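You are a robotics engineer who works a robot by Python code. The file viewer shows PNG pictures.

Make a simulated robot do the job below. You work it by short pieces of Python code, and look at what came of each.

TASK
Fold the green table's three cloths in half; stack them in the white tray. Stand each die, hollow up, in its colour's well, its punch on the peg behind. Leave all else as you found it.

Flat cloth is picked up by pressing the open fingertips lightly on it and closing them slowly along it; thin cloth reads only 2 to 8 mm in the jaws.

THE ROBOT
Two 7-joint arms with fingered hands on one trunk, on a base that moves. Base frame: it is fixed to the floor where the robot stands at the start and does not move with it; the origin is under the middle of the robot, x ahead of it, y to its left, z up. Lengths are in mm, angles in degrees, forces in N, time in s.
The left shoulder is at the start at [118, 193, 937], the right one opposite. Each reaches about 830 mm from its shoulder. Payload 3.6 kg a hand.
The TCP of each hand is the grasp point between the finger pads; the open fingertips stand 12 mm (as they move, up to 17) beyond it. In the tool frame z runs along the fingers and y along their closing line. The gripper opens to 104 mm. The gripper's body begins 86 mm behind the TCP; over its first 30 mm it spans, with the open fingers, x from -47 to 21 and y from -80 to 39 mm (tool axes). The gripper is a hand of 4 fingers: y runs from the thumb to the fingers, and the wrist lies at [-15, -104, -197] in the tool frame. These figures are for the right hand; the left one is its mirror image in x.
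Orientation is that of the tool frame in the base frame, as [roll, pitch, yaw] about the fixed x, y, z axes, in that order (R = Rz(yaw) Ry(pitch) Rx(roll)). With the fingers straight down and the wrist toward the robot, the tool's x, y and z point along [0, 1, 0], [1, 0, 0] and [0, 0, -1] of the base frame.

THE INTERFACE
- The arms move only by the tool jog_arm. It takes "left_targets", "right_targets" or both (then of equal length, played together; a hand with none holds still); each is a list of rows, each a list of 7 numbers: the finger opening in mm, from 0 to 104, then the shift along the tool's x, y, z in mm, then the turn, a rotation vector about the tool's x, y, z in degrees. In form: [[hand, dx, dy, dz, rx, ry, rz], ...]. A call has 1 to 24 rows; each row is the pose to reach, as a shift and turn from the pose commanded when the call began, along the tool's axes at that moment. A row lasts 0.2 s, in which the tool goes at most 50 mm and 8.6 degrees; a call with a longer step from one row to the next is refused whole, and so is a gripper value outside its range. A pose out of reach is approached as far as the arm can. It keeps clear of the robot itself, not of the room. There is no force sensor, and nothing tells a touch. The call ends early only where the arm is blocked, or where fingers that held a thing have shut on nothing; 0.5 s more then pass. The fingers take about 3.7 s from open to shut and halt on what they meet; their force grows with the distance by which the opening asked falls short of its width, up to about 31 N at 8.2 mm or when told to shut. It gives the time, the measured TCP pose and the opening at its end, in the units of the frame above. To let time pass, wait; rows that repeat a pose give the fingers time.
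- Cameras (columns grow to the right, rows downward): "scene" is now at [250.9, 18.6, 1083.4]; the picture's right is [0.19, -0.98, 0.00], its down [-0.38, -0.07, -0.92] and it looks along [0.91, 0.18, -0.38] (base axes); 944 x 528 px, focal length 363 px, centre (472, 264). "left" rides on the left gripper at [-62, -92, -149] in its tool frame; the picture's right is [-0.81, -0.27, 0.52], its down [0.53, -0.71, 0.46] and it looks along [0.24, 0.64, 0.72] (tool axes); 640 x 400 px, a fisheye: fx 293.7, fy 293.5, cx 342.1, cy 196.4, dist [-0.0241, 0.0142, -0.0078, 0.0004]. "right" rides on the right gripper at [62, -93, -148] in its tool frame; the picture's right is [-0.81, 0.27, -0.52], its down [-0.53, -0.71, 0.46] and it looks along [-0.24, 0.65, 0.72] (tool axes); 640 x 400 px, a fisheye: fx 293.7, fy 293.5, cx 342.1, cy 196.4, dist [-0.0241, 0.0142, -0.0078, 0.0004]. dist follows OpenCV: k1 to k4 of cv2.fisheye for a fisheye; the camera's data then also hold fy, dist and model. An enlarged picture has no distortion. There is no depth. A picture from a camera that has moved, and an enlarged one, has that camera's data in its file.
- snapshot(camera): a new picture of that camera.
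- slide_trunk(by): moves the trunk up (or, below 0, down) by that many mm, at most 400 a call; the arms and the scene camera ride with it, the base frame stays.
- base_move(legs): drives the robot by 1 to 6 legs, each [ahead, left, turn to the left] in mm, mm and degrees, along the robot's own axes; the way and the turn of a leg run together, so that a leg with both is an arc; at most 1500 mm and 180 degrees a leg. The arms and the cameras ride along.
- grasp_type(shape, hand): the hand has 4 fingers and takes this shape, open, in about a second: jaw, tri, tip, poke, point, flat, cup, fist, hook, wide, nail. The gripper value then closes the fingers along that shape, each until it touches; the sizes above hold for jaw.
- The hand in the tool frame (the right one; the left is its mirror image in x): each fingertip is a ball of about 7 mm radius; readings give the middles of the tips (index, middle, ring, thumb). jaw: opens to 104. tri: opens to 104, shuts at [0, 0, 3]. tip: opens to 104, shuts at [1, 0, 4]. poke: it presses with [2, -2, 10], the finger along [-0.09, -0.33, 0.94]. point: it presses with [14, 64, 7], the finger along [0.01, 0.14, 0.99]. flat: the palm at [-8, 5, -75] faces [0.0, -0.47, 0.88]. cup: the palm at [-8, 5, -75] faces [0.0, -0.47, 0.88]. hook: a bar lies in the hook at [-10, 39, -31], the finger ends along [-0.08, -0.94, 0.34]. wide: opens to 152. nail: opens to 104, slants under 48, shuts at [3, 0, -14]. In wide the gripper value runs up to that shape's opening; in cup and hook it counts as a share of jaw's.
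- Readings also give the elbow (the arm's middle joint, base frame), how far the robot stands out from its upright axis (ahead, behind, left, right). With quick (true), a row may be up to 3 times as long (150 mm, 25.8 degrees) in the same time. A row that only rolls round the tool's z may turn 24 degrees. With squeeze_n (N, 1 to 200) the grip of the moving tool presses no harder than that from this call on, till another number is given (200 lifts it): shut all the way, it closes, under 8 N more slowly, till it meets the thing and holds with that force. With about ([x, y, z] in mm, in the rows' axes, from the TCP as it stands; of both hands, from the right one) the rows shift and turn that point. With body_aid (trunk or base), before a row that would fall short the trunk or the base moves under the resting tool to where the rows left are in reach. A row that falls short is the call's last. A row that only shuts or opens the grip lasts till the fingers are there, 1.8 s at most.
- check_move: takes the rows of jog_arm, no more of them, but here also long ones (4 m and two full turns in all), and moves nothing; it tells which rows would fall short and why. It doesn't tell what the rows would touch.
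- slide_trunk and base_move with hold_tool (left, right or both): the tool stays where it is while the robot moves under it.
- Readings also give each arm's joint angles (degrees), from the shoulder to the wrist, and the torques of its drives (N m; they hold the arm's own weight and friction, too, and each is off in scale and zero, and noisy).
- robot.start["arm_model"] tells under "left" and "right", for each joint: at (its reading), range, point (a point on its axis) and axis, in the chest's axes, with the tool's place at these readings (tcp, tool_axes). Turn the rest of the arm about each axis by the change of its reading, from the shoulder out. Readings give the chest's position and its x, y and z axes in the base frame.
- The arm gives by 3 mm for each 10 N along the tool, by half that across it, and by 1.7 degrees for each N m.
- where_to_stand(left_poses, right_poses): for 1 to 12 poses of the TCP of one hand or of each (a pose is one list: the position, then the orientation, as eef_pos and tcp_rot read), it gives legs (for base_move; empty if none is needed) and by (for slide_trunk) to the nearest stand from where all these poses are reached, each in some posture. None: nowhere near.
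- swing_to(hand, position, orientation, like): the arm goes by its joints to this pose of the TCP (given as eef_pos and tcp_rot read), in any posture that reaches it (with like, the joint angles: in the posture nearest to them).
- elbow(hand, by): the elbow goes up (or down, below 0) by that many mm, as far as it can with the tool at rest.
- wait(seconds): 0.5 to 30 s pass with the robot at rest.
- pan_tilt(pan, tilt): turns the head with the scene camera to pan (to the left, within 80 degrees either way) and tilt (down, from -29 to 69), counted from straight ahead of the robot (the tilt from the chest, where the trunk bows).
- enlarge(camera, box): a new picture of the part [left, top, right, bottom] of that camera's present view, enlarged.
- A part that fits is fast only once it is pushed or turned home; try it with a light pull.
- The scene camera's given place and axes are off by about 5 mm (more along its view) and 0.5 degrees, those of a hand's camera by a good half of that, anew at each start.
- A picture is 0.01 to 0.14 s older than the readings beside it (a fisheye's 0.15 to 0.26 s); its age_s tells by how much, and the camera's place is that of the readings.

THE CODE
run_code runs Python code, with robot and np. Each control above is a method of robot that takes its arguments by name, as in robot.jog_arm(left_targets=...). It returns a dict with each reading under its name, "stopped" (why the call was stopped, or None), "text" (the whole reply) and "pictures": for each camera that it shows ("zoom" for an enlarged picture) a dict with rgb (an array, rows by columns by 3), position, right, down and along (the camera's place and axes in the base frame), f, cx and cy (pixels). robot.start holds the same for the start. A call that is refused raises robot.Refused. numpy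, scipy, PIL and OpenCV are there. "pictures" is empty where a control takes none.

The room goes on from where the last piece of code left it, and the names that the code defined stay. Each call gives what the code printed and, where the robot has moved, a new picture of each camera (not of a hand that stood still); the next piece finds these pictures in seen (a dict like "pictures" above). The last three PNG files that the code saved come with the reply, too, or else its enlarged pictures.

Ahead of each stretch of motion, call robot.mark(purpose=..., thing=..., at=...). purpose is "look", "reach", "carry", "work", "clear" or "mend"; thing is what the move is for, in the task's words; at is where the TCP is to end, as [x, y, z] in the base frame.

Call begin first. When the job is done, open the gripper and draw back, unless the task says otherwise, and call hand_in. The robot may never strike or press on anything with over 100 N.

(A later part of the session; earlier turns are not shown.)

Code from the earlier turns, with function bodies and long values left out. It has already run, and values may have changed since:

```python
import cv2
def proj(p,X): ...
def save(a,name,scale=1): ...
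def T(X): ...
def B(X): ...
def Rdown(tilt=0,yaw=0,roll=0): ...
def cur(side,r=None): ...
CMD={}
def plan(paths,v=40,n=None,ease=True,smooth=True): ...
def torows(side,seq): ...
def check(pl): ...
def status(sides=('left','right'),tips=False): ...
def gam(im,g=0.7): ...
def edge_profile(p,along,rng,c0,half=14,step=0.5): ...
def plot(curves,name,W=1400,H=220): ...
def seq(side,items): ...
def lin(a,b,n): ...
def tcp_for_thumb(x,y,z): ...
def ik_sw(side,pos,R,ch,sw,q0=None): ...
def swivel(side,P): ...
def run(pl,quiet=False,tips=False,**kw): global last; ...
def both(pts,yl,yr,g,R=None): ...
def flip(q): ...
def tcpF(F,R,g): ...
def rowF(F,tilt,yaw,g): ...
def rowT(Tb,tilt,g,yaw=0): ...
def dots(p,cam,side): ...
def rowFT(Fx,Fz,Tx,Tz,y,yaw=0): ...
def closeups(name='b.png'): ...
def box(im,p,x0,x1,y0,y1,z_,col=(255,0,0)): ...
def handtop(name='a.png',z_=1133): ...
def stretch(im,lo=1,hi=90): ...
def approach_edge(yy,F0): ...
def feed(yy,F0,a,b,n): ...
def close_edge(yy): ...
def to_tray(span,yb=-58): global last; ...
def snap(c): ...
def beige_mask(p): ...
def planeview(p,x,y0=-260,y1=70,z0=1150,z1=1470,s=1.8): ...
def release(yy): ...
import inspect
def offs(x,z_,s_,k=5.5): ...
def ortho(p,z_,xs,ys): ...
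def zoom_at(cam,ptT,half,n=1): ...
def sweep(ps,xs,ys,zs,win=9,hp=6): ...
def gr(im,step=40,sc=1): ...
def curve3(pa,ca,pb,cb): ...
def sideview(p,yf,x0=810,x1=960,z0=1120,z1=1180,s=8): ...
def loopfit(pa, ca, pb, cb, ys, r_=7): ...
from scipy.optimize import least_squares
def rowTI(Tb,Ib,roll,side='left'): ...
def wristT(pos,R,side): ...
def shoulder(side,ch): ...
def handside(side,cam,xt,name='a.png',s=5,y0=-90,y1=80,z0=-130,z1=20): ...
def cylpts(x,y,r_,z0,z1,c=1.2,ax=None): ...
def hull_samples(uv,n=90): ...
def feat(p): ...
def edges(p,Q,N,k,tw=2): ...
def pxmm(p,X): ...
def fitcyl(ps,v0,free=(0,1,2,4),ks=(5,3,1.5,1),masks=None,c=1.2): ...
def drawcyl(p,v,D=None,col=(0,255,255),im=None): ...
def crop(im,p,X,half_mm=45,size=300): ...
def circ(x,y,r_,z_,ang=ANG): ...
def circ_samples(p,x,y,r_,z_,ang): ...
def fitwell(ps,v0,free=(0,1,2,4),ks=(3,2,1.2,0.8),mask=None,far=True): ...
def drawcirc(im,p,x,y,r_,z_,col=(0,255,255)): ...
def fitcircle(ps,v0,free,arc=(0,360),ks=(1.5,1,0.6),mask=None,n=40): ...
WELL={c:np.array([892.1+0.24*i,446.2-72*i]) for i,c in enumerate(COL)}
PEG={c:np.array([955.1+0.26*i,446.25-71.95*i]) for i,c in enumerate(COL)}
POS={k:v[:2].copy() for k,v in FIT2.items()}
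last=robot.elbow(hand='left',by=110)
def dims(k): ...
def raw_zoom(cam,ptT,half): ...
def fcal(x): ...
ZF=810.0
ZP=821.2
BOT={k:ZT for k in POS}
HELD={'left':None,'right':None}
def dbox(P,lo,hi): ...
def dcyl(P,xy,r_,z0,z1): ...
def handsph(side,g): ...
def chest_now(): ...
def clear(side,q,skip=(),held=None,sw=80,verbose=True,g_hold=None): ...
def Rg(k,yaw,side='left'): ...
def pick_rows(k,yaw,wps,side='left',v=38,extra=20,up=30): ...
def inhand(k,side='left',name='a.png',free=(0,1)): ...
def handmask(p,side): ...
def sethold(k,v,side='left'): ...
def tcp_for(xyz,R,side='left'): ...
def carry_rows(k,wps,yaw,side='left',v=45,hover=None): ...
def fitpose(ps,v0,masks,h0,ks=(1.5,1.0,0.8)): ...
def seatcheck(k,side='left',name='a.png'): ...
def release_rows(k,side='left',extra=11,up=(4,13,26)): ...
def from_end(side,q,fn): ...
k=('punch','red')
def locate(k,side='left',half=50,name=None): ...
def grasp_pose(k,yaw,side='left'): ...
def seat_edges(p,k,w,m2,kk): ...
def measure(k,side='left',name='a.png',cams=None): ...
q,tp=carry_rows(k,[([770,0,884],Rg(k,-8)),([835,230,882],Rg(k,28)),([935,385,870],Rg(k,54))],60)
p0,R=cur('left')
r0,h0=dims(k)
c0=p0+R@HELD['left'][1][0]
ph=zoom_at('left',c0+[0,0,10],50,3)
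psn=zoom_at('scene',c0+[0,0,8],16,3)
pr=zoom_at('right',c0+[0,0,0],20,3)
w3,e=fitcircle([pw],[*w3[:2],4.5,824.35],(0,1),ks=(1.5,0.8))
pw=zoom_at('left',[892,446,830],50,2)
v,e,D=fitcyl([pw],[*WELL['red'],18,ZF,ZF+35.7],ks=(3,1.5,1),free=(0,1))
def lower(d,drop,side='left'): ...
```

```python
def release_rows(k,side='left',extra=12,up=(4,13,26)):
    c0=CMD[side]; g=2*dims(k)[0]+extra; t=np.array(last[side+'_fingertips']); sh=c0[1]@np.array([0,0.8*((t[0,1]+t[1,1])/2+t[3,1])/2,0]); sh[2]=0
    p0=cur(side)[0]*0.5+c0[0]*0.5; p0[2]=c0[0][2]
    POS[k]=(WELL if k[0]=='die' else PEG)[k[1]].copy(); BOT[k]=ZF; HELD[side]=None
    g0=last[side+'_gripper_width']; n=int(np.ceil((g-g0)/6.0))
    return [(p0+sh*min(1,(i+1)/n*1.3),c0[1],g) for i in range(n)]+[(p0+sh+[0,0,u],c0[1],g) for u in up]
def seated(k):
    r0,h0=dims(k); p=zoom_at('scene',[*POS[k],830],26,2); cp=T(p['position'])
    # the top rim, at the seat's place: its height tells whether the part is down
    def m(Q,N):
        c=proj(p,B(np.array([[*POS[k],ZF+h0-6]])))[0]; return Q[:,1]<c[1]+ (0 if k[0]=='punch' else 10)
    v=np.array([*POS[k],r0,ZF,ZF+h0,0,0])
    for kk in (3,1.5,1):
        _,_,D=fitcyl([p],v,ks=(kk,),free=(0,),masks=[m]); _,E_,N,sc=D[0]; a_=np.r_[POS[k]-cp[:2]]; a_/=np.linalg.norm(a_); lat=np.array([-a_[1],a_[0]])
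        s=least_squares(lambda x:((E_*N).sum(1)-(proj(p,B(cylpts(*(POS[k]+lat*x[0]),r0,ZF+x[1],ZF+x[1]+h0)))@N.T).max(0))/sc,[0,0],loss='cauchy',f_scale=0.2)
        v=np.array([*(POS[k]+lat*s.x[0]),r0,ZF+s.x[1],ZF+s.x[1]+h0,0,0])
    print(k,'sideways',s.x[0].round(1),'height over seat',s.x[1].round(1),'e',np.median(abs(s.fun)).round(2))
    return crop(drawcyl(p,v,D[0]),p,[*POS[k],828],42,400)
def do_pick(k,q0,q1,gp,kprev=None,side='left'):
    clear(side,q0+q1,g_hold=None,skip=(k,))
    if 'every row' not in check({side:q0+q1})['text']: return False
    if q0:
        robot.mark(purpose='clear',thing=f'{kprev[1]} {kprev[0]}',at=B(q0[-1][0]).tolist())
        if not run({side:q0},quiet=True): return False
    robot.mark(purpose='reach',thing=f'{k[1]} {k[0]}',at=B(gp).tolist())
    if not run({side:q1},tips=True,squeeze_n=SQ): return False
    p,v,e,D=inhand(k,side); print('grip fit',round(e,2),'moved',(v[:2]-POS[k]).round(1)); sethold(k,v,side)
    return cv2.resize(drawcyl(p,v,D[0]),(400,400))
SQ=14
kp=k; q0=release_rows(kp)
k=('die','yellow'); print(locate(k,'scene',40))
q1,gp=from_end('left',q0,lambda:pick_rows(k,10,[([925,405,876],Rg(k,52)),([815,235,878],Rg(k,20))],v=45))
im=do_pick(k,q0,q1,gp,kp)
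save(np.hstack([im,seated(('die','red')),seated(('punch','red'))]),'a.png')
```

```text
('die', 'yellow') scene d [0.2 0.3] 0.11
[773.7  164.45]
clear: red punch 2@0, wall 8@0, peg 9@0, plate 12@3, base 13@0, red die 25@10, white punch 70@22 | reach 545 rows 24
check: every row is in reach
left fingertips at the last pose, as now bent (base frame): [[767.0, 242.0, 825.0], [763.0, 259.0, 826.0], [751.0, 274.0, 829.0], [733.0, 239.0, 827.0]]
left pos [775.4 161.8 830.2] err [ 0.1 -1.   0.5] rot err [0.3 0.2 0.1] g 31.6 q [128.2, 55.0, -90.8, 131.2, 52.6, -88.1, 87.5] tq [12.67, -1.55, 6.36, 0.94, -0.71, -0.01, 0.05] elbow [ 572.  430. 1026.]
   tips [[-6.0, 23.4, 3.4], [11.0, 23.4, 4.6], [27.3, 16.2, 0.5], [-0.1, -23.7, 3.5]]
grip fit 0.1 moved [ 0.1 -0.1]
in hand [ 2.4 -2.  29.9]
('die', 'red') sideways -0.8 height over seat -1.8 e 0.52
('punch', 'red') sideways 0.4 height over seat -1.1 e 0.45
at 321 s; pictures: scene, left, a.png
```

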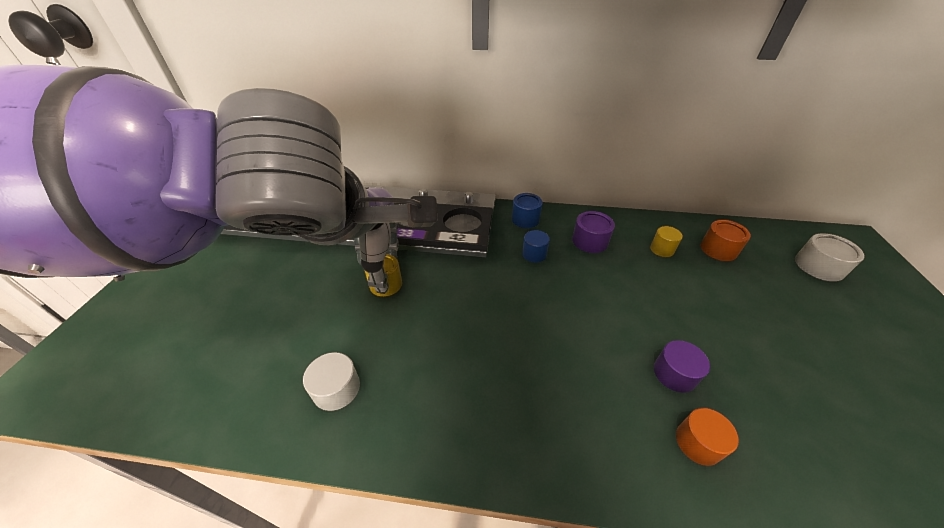

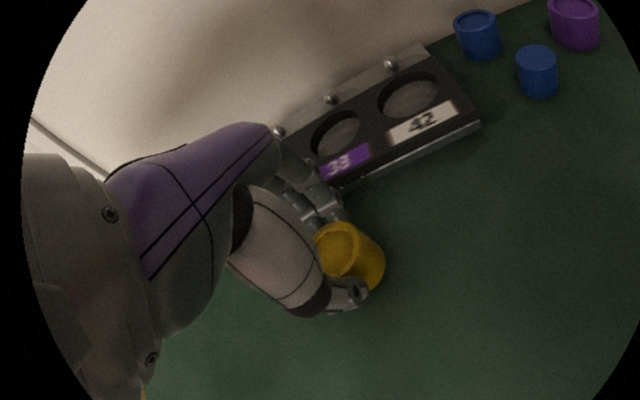

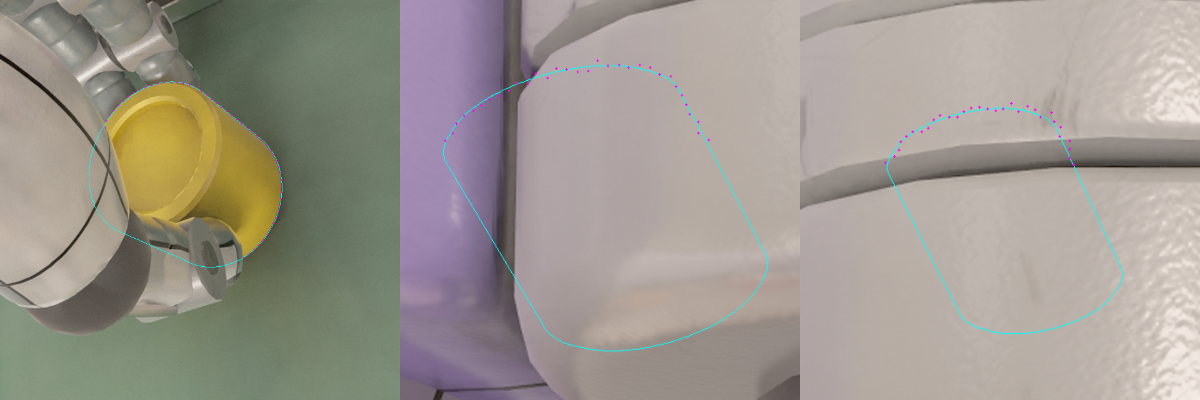

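```python
src=inspect.getsource(measure)
src=src.replace("""        o=[[x[2]/1.5*0.4,x[3]/3*0.4,x[4]/3*0.4]]
        for p in ps:
            _,E_,N,sc=p['D']; P=B(cylpts(p['w'][0]-x[0],p['w'][1]-x[1],r0,c0[2]+x[2],c0[2]+x[2]+h0,ax=x[3:5]))""",
"""        o=[[x[2]/1.5*0.3,x[3]/2*0.3,x[4]/2*0.3],x[5:]/1.5*0.3]
        for i,p in enumerate(ps):
            _,E_,N,sc=p['D']; P=B(cylpts(p['w'][0]-x[0],p['w'][1]-x[1],r0-0.1,c0[2]+x[2],c0[2]+x[2]+h0+x[5+i],ax=x[3:5]))""")
src=src.replace("np.r_[ps[0]['w']-ps[0]['v'][:2],0,0,0],loss='soft_l1',f_scale=0.2)","np.r_[ps[0]['w']-ps[0]['v'][:2],0,0,0,np.zeros(n)],loss='soft_l1',f_scale=0.3)").replace("x[3:].round(1)","x[3:5].round(1),'dh',x[5:].round(1)")
exec(src)
c0=CMD['left'][0]
q,tp=carry_rows(k,[(c0+[1,3,28],Rg(k,10)),([830,270,874],Rg(k,10))],10,v=40)
clear('left',q,held=HELD['left'],g_hold=32)
robot.mark(purpose='carry',thing='yellow die',at=B(tp-[0,0,23]).tolist())
if 'every row' in check({'left':q})['text'] and run({'left':q},tips=True):
    x,zb=measure(k)
```

```text
clear: plate 12@9, base 23@9, red die 27@9, peg 37@9, red punch 45@9, wall 60@9, white punch 80@0 | reach 453 rows 10
check: every row is in reach
left fingertips at the last pose, as now bent (base frame): [[872.0, 466.0, 860.0], [868.0, 483.0, 860.0], [857.0, 497.0, 863.0], [825.0, 459.0, 860.0]]
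left pos [893.4 371.  863.9] err [ 0.2 -0.7  0.8] rot err [0.2 0.  0. ] g 31.3 q [129.9, 67.7, -87.5, 93.9, 67.0, -65.1, 41.2] tq [13.48, -2.52, 7.79, 0.89, -0.41, 0.56, -0.01] elbow [ 514.  469. 1031.]
   tips [[-6.0, 23.4, 3.4], [11.0, 23.4, 4.6], [27.3, 16.2, 0.5], [0.6, -24.9, 2.4]]
left part-kin [-0.1  0.6] seat-map [0.3 0.2] n 34 e 0.12 0.06 to go [0.2 0.3]
scene part-kin [-0.5  0.1] seat-map [ 0.1 -0.2] n 64 e 0.09 0.1 to go [0.4 0.3]
JOINT to go [0.43 0.29] dz -0.12 tilt [-0.3  0.7] dh [0.  0.1] e 0.14 bottom z 833.9
at 323 s; pictures: scene, left, a.png
```

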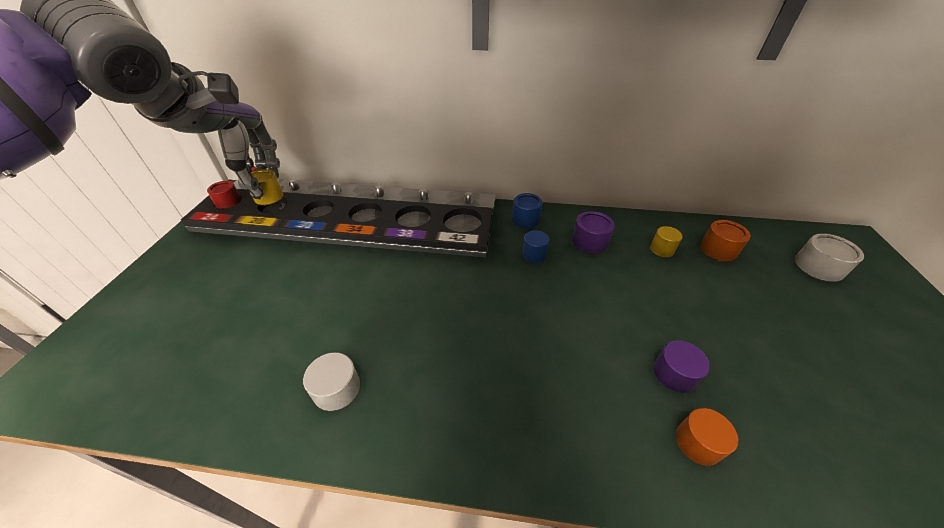

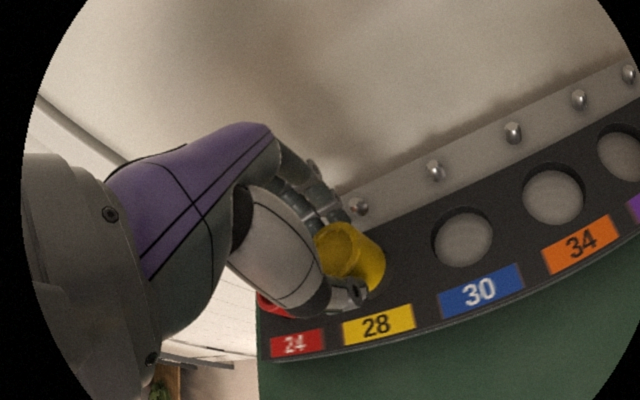

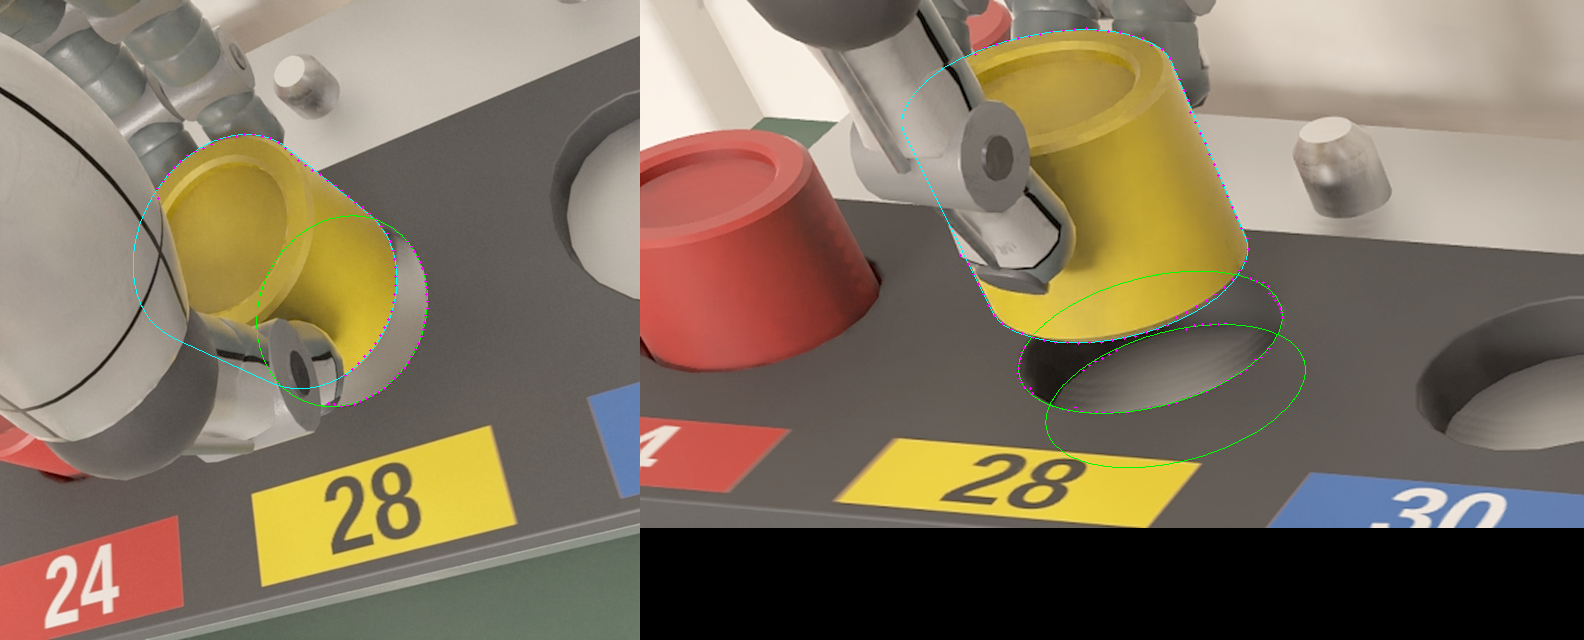

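```python
def do_lower(k,x,zb,side='left'):
    e0=cur(side)[0]-CMD[side][0]; drop=zb-ZF-0.2
    robot.mark(purpose='carry',thing=f'{k[1]} {k[0]}',at=B(CMD[side][0]+[x[0],x[1],-drop]).tolist())
    p0,R=cur(side); c0=p0+R@HELD[side][1][0]; r0,h0=dims(k)
    def look():
        p0,R=cur(side); c0=p0+R@HELD[side][1][0]; p=zoom_at(side,c0+[0,0,14],75,1); m=handmask(p,side); cc=proj(p,B(np.array([c0+[0,0,h0]])))[0]; rr=(r0+3)*pxmm(p,c0+[0,0,h0])
        v,e,D=fitcyl([p],[c0[0],c0[1],r0,c0[2],c0[2]+h0,0,0],ks=(6,3,1.2),free=(0,1),masks=[lambda Q,N:m(Q)&(np.linalg.norm(Q-cc,axis=1)<rr*1.1)])
        return v[:2]-c0[:2],p,v,D
    d0=look()[0]
    if not run({side:lower(x[:2],drop,side)},tips=True): return False,None
    d1,p,v,D=look(); de=cur(side)[0]-CMD[side][0]-e0
    ps_=zoom_at('scene',[*v[:2],825],30,1)
    print('lowered: arm gave',de.round(1),'slip in hand',(d1-d0).round(1))
    im=np.hstack([cv2.resize(drawcyl(p,v,D[0]),(400,400)),cv2.resize(gam(ps_['rgb'],0.6),(715,400))])
    return (abs(de[2])<2.0 and np.linalg.norm(de)<3 and np.linalg.norm(d1-d0)<2.0),im
ok,im1=do_lower(k,x,zb); save(im1,'b.png')
if ok:
    kp=k; q0=release_rows(kp)
    k=('punch','yellow'); print(locate(k,'scene',40))
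    q1,gp=from_end('left',q0,lambda:pick_rows(k,-20,[([865,335,878],Rg(k,8)),([805,60,878],Rdown(8,-8)),([840,-140,862],Rdown(6,-18))],v=48,up=26))
    im=do_pick(k,q0,q1,gp,kp)
    save(np.hstack([im,seated(('die','red')),seated(('punch','red')),seated(kp)]),'a.png')
```

```text
left pos [894.2 370.8 840.3] err [ 0.6 -1.2  0.8] rot err [ 0.2 -0.1 -0. ] g 31.3 q [127.0, 67.9, -88.0, 94.2, 65.0, -62.2, 42.7] tq [13.41, -1.18, 7.5, 1.07, -0.46, 0.44, 0.07] elbow [ 514.  470. 1023.]
   tips [[-6.0, 23.4, 3.4], [11.0, 23.4, 4.6], [27.3, 16.2, 0.5], [0.6, -24.9, 2.4]]
lowered: arm gave [ 0.4 -0.5  0.1] slip in hand [-0.2 -0.2]
('punch', 'yellow') scene d [-0.3  0.6] 0.12
[ 887.27 -191.78]
clear: yellow die 4@0, plate 7@0, peg 16@0, base 18@0, shelf 18@22, purple die 22@19, red die 26@3 | reach 537 rows 29
check: every row is in reach
left fingertips at the last pose, as now bent (base frame): [[925.0, -109.0, 823.0], [930.0, -93.0, 822.0], [928.0, -75.0, 824.0], [880.0, -92.0, 822.0]]
left pos [ 888.1 -195.9  825.8] err [-0.3 -1.5 -0. ] rot err [ 0.1  0.1 -0. ] g 20.6 q [125.7, -5.9, -89.1, 64.9, 57.7, -65.4, 59.2] tq [17.84, -0.97, 6.01, 1.13, -0.56, 0.36, 0.03] elbow [ 673.  129. 1017.]
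   tips [[-5.7, 16.8, 5.0], [10.9, 19.2, 3.8], [28.4, 10.3, -0.3], [-0.1, -20.9, 3.2]]
grip fit 0.08 moved [-2.4  0.5]
in hand [ 4.  -5.  25.2]
('die', 'red') sideways 1.9 height over seat -2.1 e 0.5
('punch', 'red') sideways -0.0 height over seat 1.7 e 0.61
('die', 'yellow') sideways 1.4 height over seat 1.1 e 0.49
at 334 s; pictures: scene, left, b.png, a.png
```

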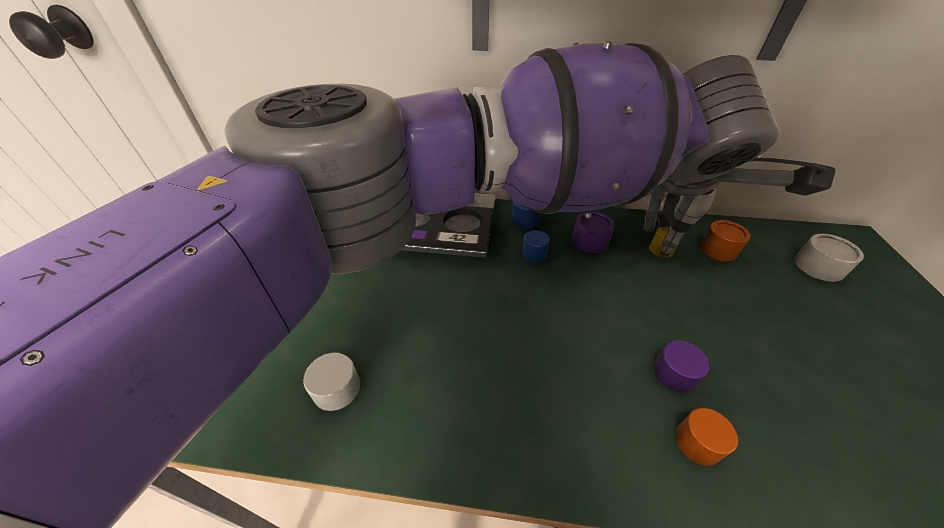

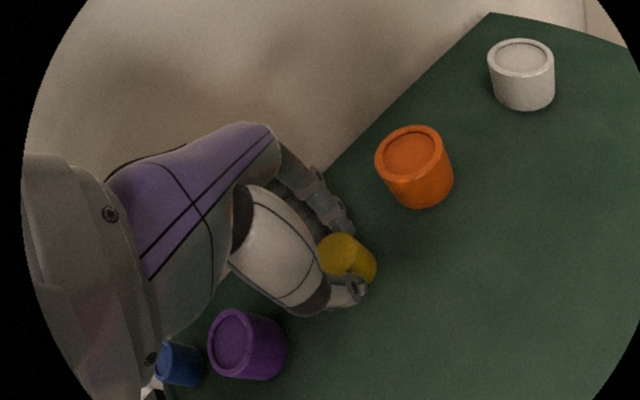

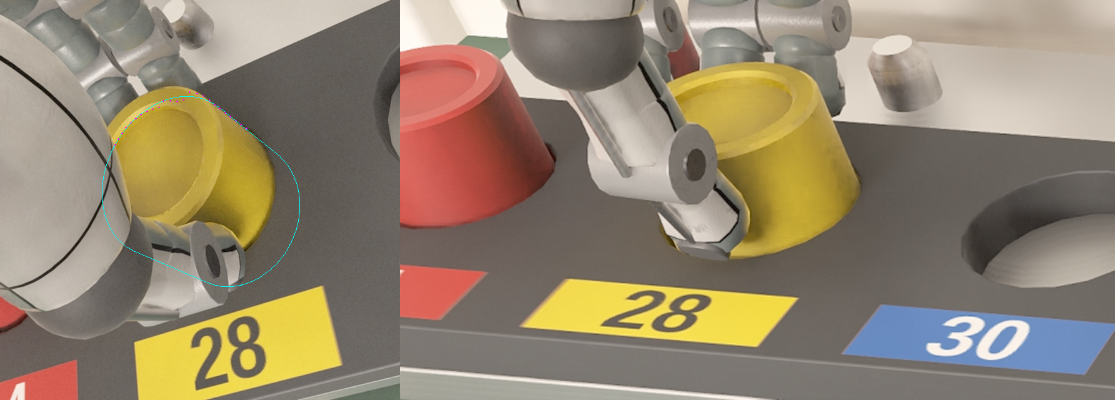

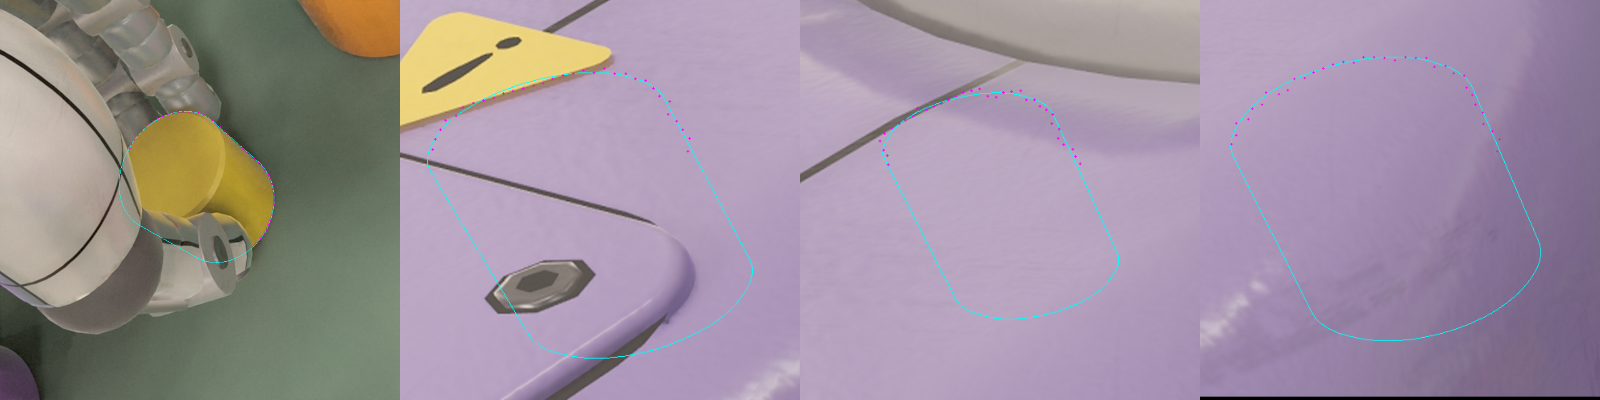

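```python
exec(inspect.getsource(do_lower).replace('ks=(6,3,1.2)','ks=(2.5,1.5,1)'))
def do_carry(k,q,tp,side='left',gh=None):
    res=clear(side,q,held=HELD[side],g_hold=gh or last[side+'_gripper_width'])
    if min(d for d,i in res.values())<4: print('too close'); return None,None
    robot.mark(purpose='carry',thing=f'{k[1]} {k[0]}',at=B(tp-[0,0,24]).tolist())
    if 'every row' in check({side:q})['text'] and run({side:q},tips=True): return measure(k,side)
    return None,None
c0=CMD['left'][0]
q,tp=carry_rows(k,[(c0+[-3,0,16],Rg(k,-20)),([815,-160,862],Rdown(5,-14,-3)),([785,0,880],Rg(k,6)),([825,215,880],Rg(k,36)),([930,315,868],Rg(k,56))],60,hover=[1,0,0])
x,zb=do_carry(k,q,tp)
```

```text
clear: peg 10@18, wall 12@18, plate 16@17, yellow die 19@15, shelf 24@1, base 24@18, red punch 27@18 | reach 536 rows 19
check: every row is in reach
left fingertips at the last pose, as now bent (base frame): [[927.0, 490.0, 856.0], [911.0, 498.0, 857.0], [893.0, 499.0, 859.0], [906.0, 458.0, 857.0]]
left pos [960.  375.2 860.6] err [ 0.1 -1.   0.7] rot err [ 0.3  0.1 -0.1] g 20.8 q [128.6, 44.4, -87.4, 69.5, 51.0, -88.2, 85.7] tq [17.28, -2.0, 5.96, 0.9, -0.86, 0.17, 0.0] elbow [ 612.  388. 1032.]
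   tips [[-5.3, 16.3, 3.6], [10.9, 19.2, 3.8], [28.4, 10.3, -0.3], [0.5, -22.2, 2.4]]
left part-kin [-0.3  0.6] seat-map [ 1.3 -1.6] n 30 e 0.08 0.06 to go [ 0.4 -1.4]
scene part-kin [-0.5  2.7] seat-map [-0.1 -0.6] n 60 e 0.18 0.04 to go [-0.7 -2.4]
JOINT to go [ 0.47 -0.96] dz 0.57 tilt [-1.8  0.4] dh [-0.8 -0. ] e 0.17 bottom z 835.7
at 338 s; pictures: scene, left, a.png
```

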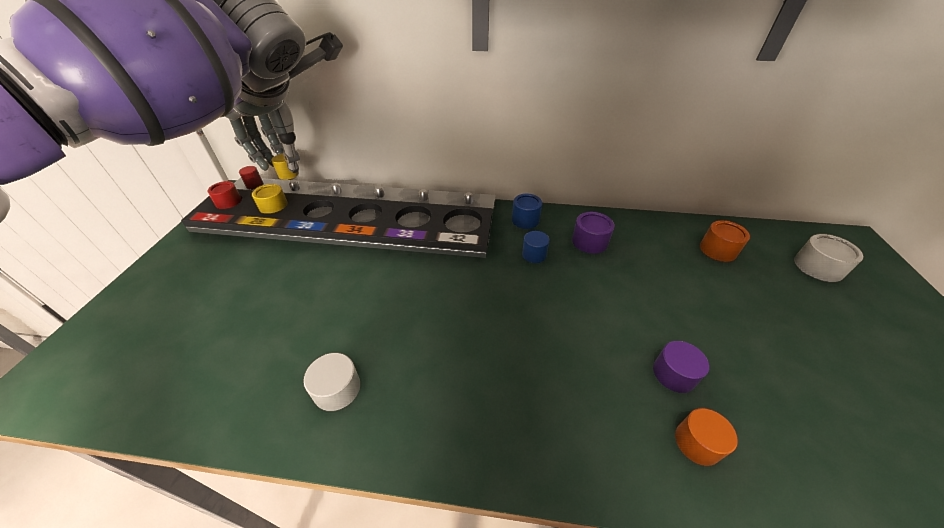

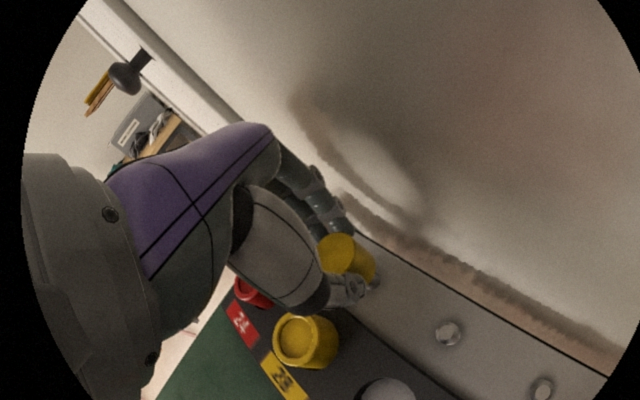

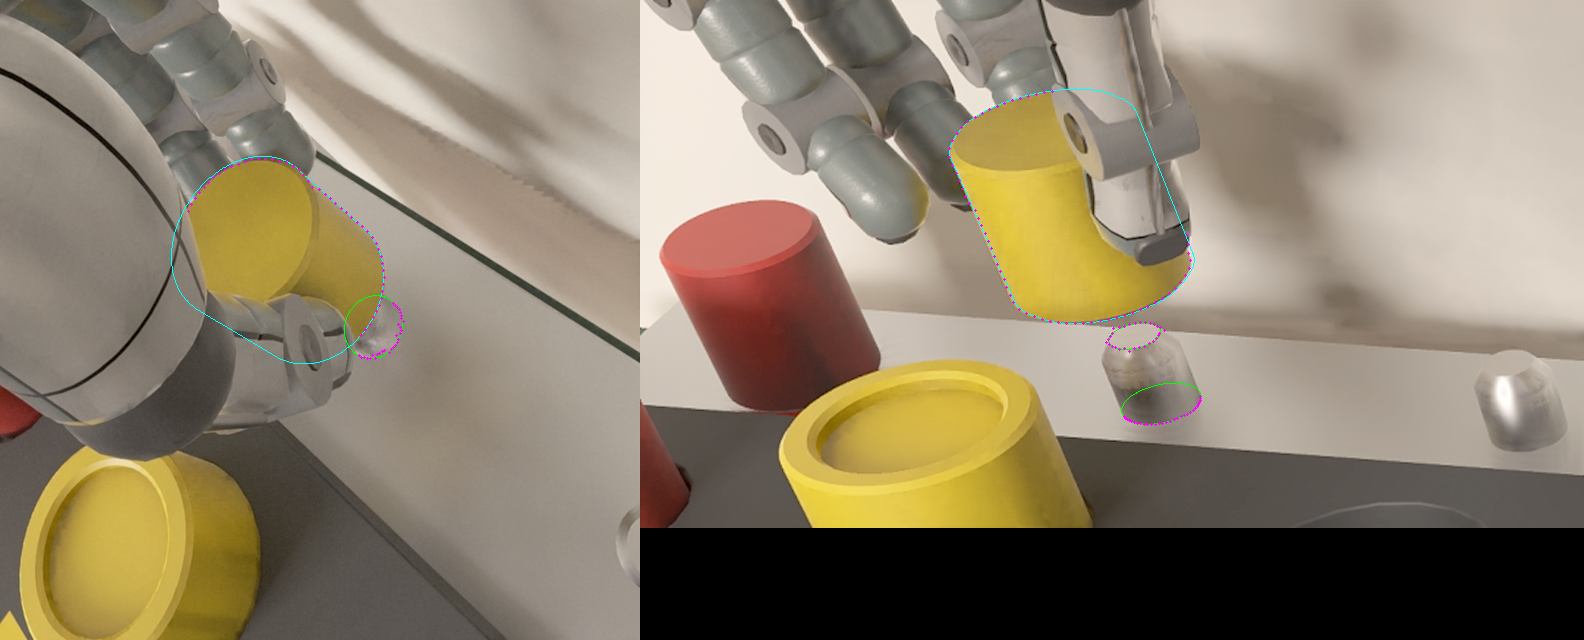

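```python
ims=[seated(('die','red')),seated(('punch','red')),seated(('die','yellow'))]
ok,im1=do_lower(k,x,zb); save(im1,'b.png')
if ok:
    kp=k; q0=release_rows(kp)
    k=('die','blue'); POS[k]=locate(k,'scene',40)
    q1,gp=from_end('left',q0,lambda:pick_rows(k,0,[([935,325,872],Rg(k,50)),([905,190,866],Rdown(8,24)),([915,50,862],Rdown(6,5))],v=45,up=25))
    im=do_pick(k,q0,q1,gp,kp)
    ims.append(im)
save(np.hstack(ims),'a.png')
```

```text
('die', 'red') sideways -0.6 height over seat 0.4 e 0.03
('punch', 'red') sideways -1.0 height over seat -0.8 e 0.04
('die', 'yellow') sideways -0.8 height over seat 0.3 e 0.08
left pos [960.6 373.6 835.5] err [ 0.2 -1.6  1. ] rot err [ 0.3  0.1 -0.1] g 20.8 q [127.5, 44.4, -90.1, 69.7, 51.3, -85.6, 88.1] tq [17.59, -0.78, 6.03, 0.84, -1.04, 0.24, 0.1] elbow [ 612.  388. 1025.]
   tips [[-5.3, 16.3, 3.6], [10.2, 17.6, 4.7], [28.4, 10.3, -0.3], [0.5, -22.2, 2.4]]
lowered: arm gave [ 0.1 -0.6  0.4] slip in hand [-0.4 -0.8]
('die', 'blue') scene d [0.1 0. ] 0.17
clear: yellow punch 4@0, red punch 6@0, wall 9@0, plate 10@3, base 13@0, peg 13@0, shelf 14@18 | reach 526 rows 25
check: every row is in reach
left fingertips at the last pose, as now bent (base frame): [[944.0, 90.0, 826.0], [943.0, 107.0, 826.0], [935.0, 124.0, 830.0], [906.0, 93.0, 826.0]]
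left pos [932.3  -6.9 829.9] err [ 0.1 -1.3  0.2] rot err [0.3 0.2 0. ] g 34.5 q [127.3, 17.3, -90.2, 81.3, 54.8, -74.8, 69.5] tq [18.57, -1.24, 6.96, 1.12, -0.67, 0.23, 0.05] elbow [ 673.  255. 1024.]
   tips [[-5.8, 24.1, 4.3], [11.3, 24.5, 3.9], [27.6, 17.9, 0.6], [-0.4, -26.3, 2.8]]
grip fit 0.08 moved [-0.4 -0.5]
in hand [ 2.3 -2.8 29.6]
at 347 s; pictures: scene, left, b.png, a.png
```

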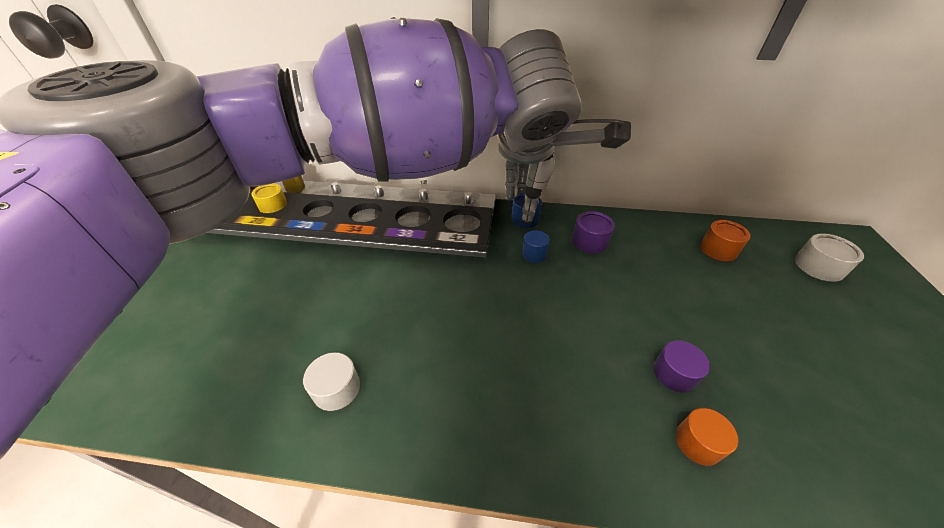

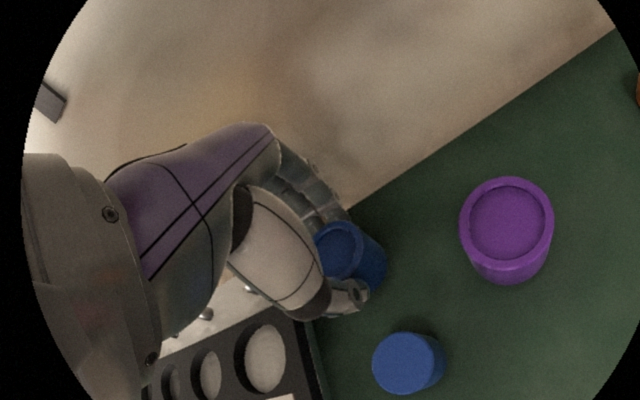

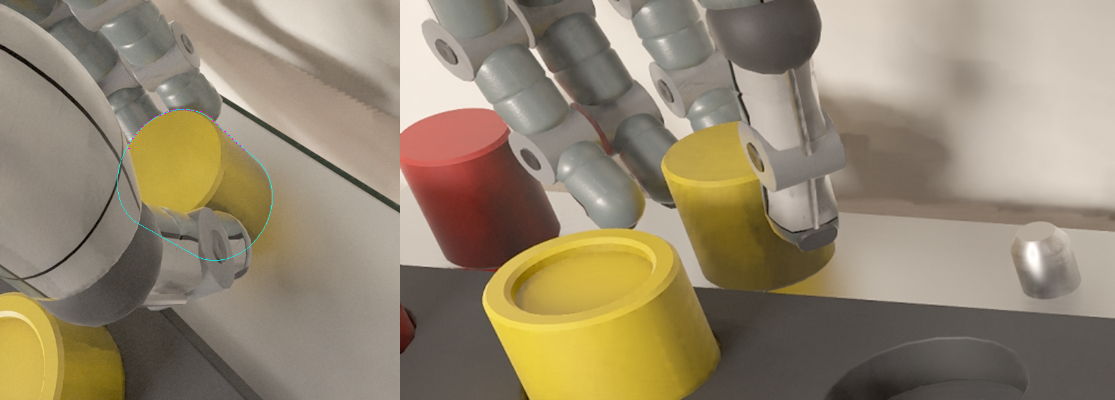

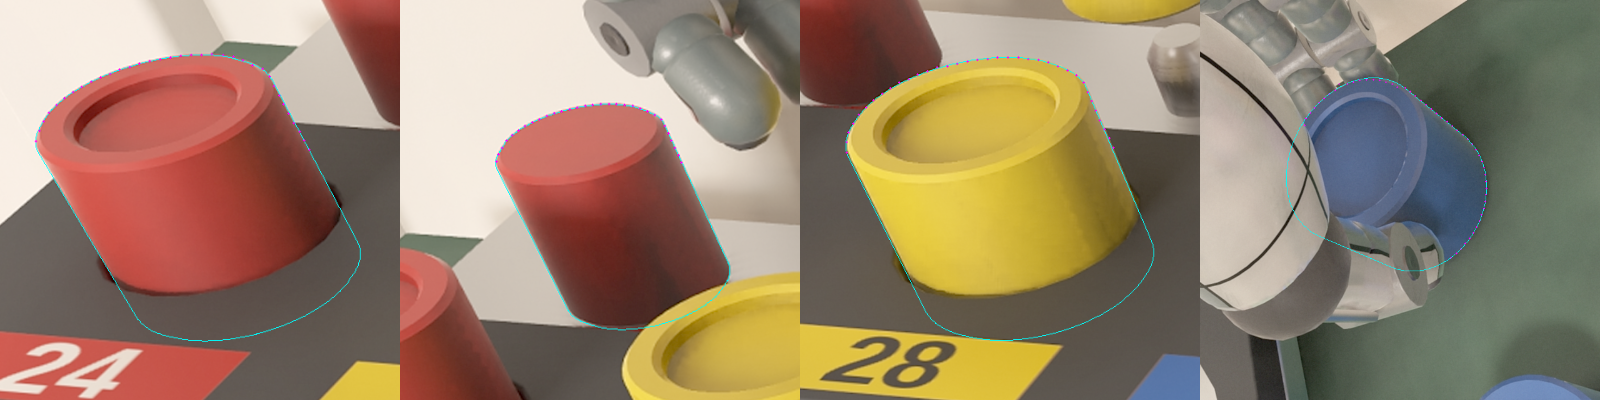

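```python
c0=CMD['left'][0]
q,tp=carry_rows(k,[(c0+[-2,0,22],Rdown(3,0)),([912,40,865],Rdown(8,0)),([890,200,867],Rdown(7,4))],5,v=40)
x,zb=do_carry(k,q,tp)
```

```text
clear: plate 12@2, shelf 15@2, wall 19@0, base 23@2, blue punch 27@0, peg 28@3, yellow die 28@11 | reach 490 rows 12
check: every row is in reach
left fingertips at the last pose, as now bent (base frame): [[882.0, 393.0, 860.0], [878.0, 409.0, 860.0], [869.0, 425.0, 864.0], [831.0, 389.0, 860.0]]
left pos [894.  298.8 863.2] err [ 0.  -1.   0.4] rot err [ 0.3 -0.1 -0.1] g 34.0 q [129.1, 62.5, -86.7, 99.4, 64.5, -67.3, 46.8] tq [14.75, -2.15, 7.47, 1.15, -0.5, 0.37, 0.03] elbow [ 538.  455. 1031.]
   tips [[-5.8, 24.1, 4.3], [11.3, 24.5, 3.9], [27.6, 17.9, 0.6], [-0.4, -26.3, 2.8]]
left part-kin [-0.6  0. ] seat-map [-0.6  5.5] n 21 e 0.14 0.08 to go [-0.2  6.4]
scene part-kin [-0.5 -0. ] seat-map [ 0.3 -0.3] n 49 e 0.16 0.07 to go [0.7 0.6]
JOINT to go [5.72 4.48] dz 3.22 tilt [-2.1  3.2] dh [ 1.9 -0.3] e 0.6 bottom z 836.8
at 350 s; pictures: scene, left, a.png
```

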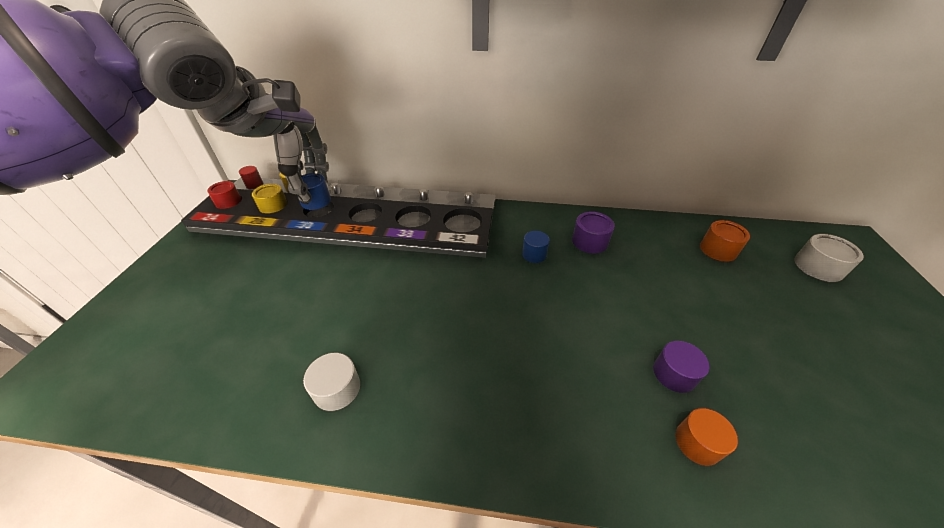

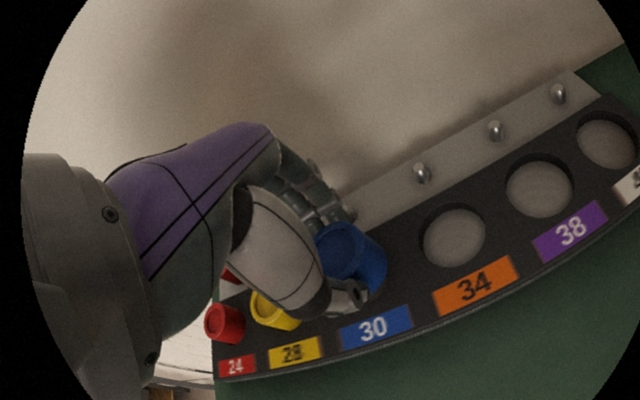

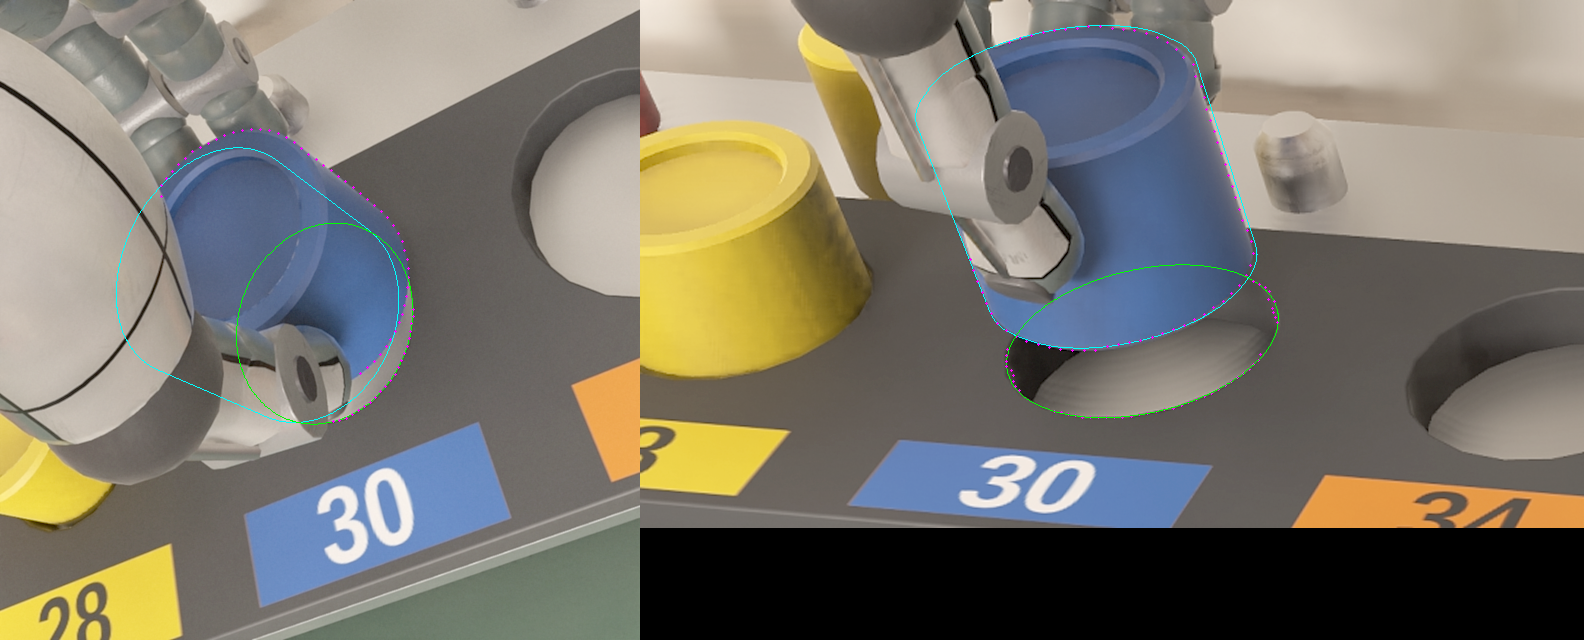

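```python
p0,R=cur('left'); r0,h0=dims(k); c0=p0+R@HELD['left'][1][0]
ph=zoom_at('left',c0+[-8,-12,0],45,3); im=np.ascontiguousarray(gam(ph['rgb'],0.55)); im2=im.copy()
drawcirc(im2,ph,*WELL['blue'],21.88,ZP,col=(0,255,0)); drawcyl(ph,[c0[0],c0[1],r0,c0[2],c0[2]+h0],im=im2)
pw=zoom_at('left',[*WELL['orange'],820],60,2); w2,e,_=fitwell([pw],[*WELL['orange'],23.88,ZP,ZF],free=(0,1)); print('orange well',(w2[:2]-WELL['orange']).round(2),e)
save(np.hstack([im,im2]),'a.png')
```

```text
orange well [-0.84  5.55] 0.10938843636423783
at 350 s; pictures: a.png
```

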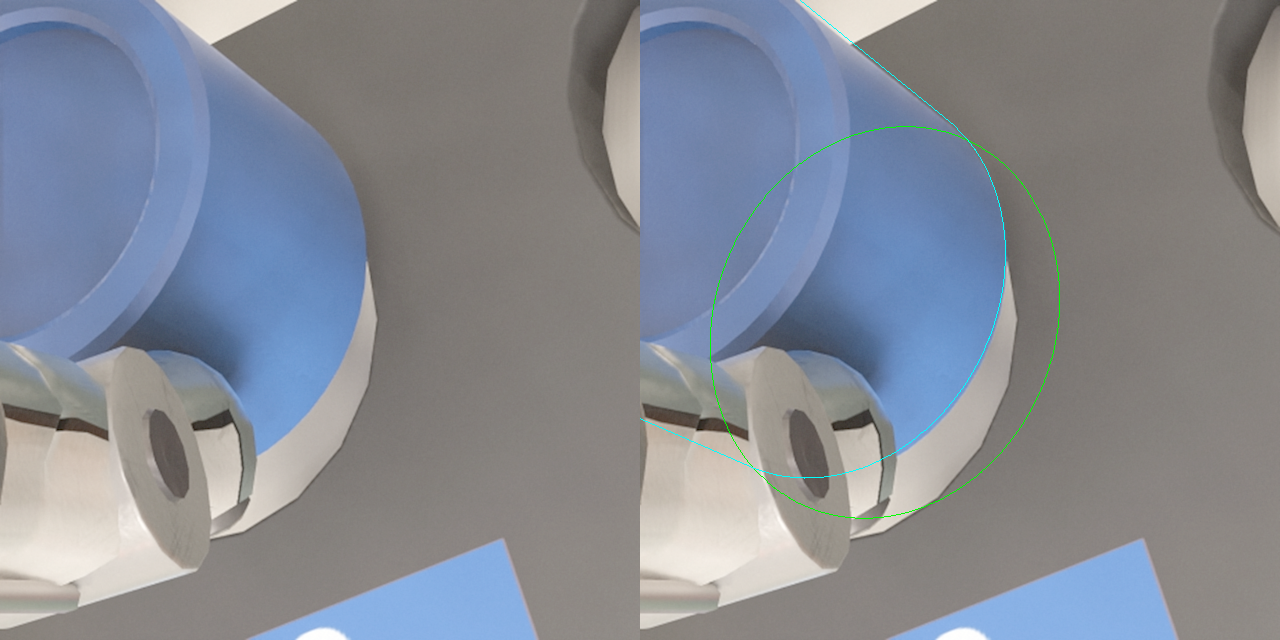

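```python
import time
r=robot.snapshot(camera='left'); print(r.get('clock'),last['clock'],{k_:v_ for k_,v_ in r['pictures']['left'].items() if k_ in('age_s',)},r['text'][:200])
time.sleep(0.6)
r=robot.snapshot(camera='left'); print(r.get('clock'),{k_:v_ for k_,v_ in r['pictures']['left'].items() if k_ in('age_s',)})
pw=zoom_at('left',[*WELL['orange'],820],60,1); w2,e,_=fitwell([pw],[*WELL['orange'],23.88,ZP,ZF],free=(0,1),ks=(7,4,2,1)); print('orange well',(w2[:2]-WELL['orange']).round(2),e)
print(r.keys())
```

```text
None 350.1 {'age_s': 0.229} taken
None {'age_s': 0.229}
orange well [-0.83  5.51] 0.11349061759085494
dict_keys(['stopped', 'text', 'taken', 'pictures'])
at 350 s; pictures: 929_zoom.png
```

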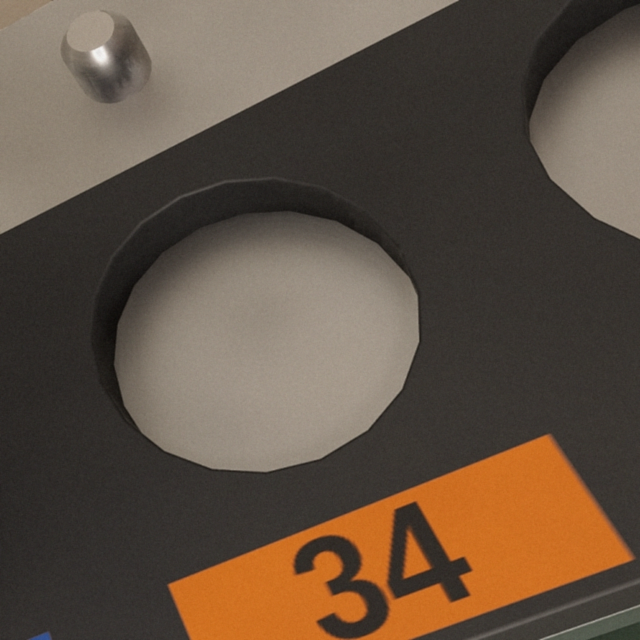

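```python
last=robot.wait(seconds=0.5); print(last['clock']); status(['left'])
x,zb=measure(k)
```

```text
350.6
left pos [894.2 298.5 863.2] err [ 0.2 -1.3  0.4] rot err [ 0.4 -0.1 -0.1] g 34.0 q [129.1, 62.5, -86.7, 99.5, 64.4, -67.4, 46.9] tq [13.8, -1.24, 7.61, 1.08, -0.53, 0.45, 0.06] elbow [ 538.  455. 1031.]
left part-kin [-0.6  0.2] seat-map [-0.4 -0.3] n 33 e 0.11 0.07 to go [-0.   0.6]
scene part-kin [-0.7 -0.3] seat-map [ 0.2 -0.4] n 49 e 0.18 0.08 to go [0.6 1. ]
JOINT to go [-0.12  0.7 ] dz -0.7 tilt [-1.3  1.2] dh [-0.1 -0.1] e 0.13 bottom z 832.9
at 351 s; pictures: scene, a.png
```

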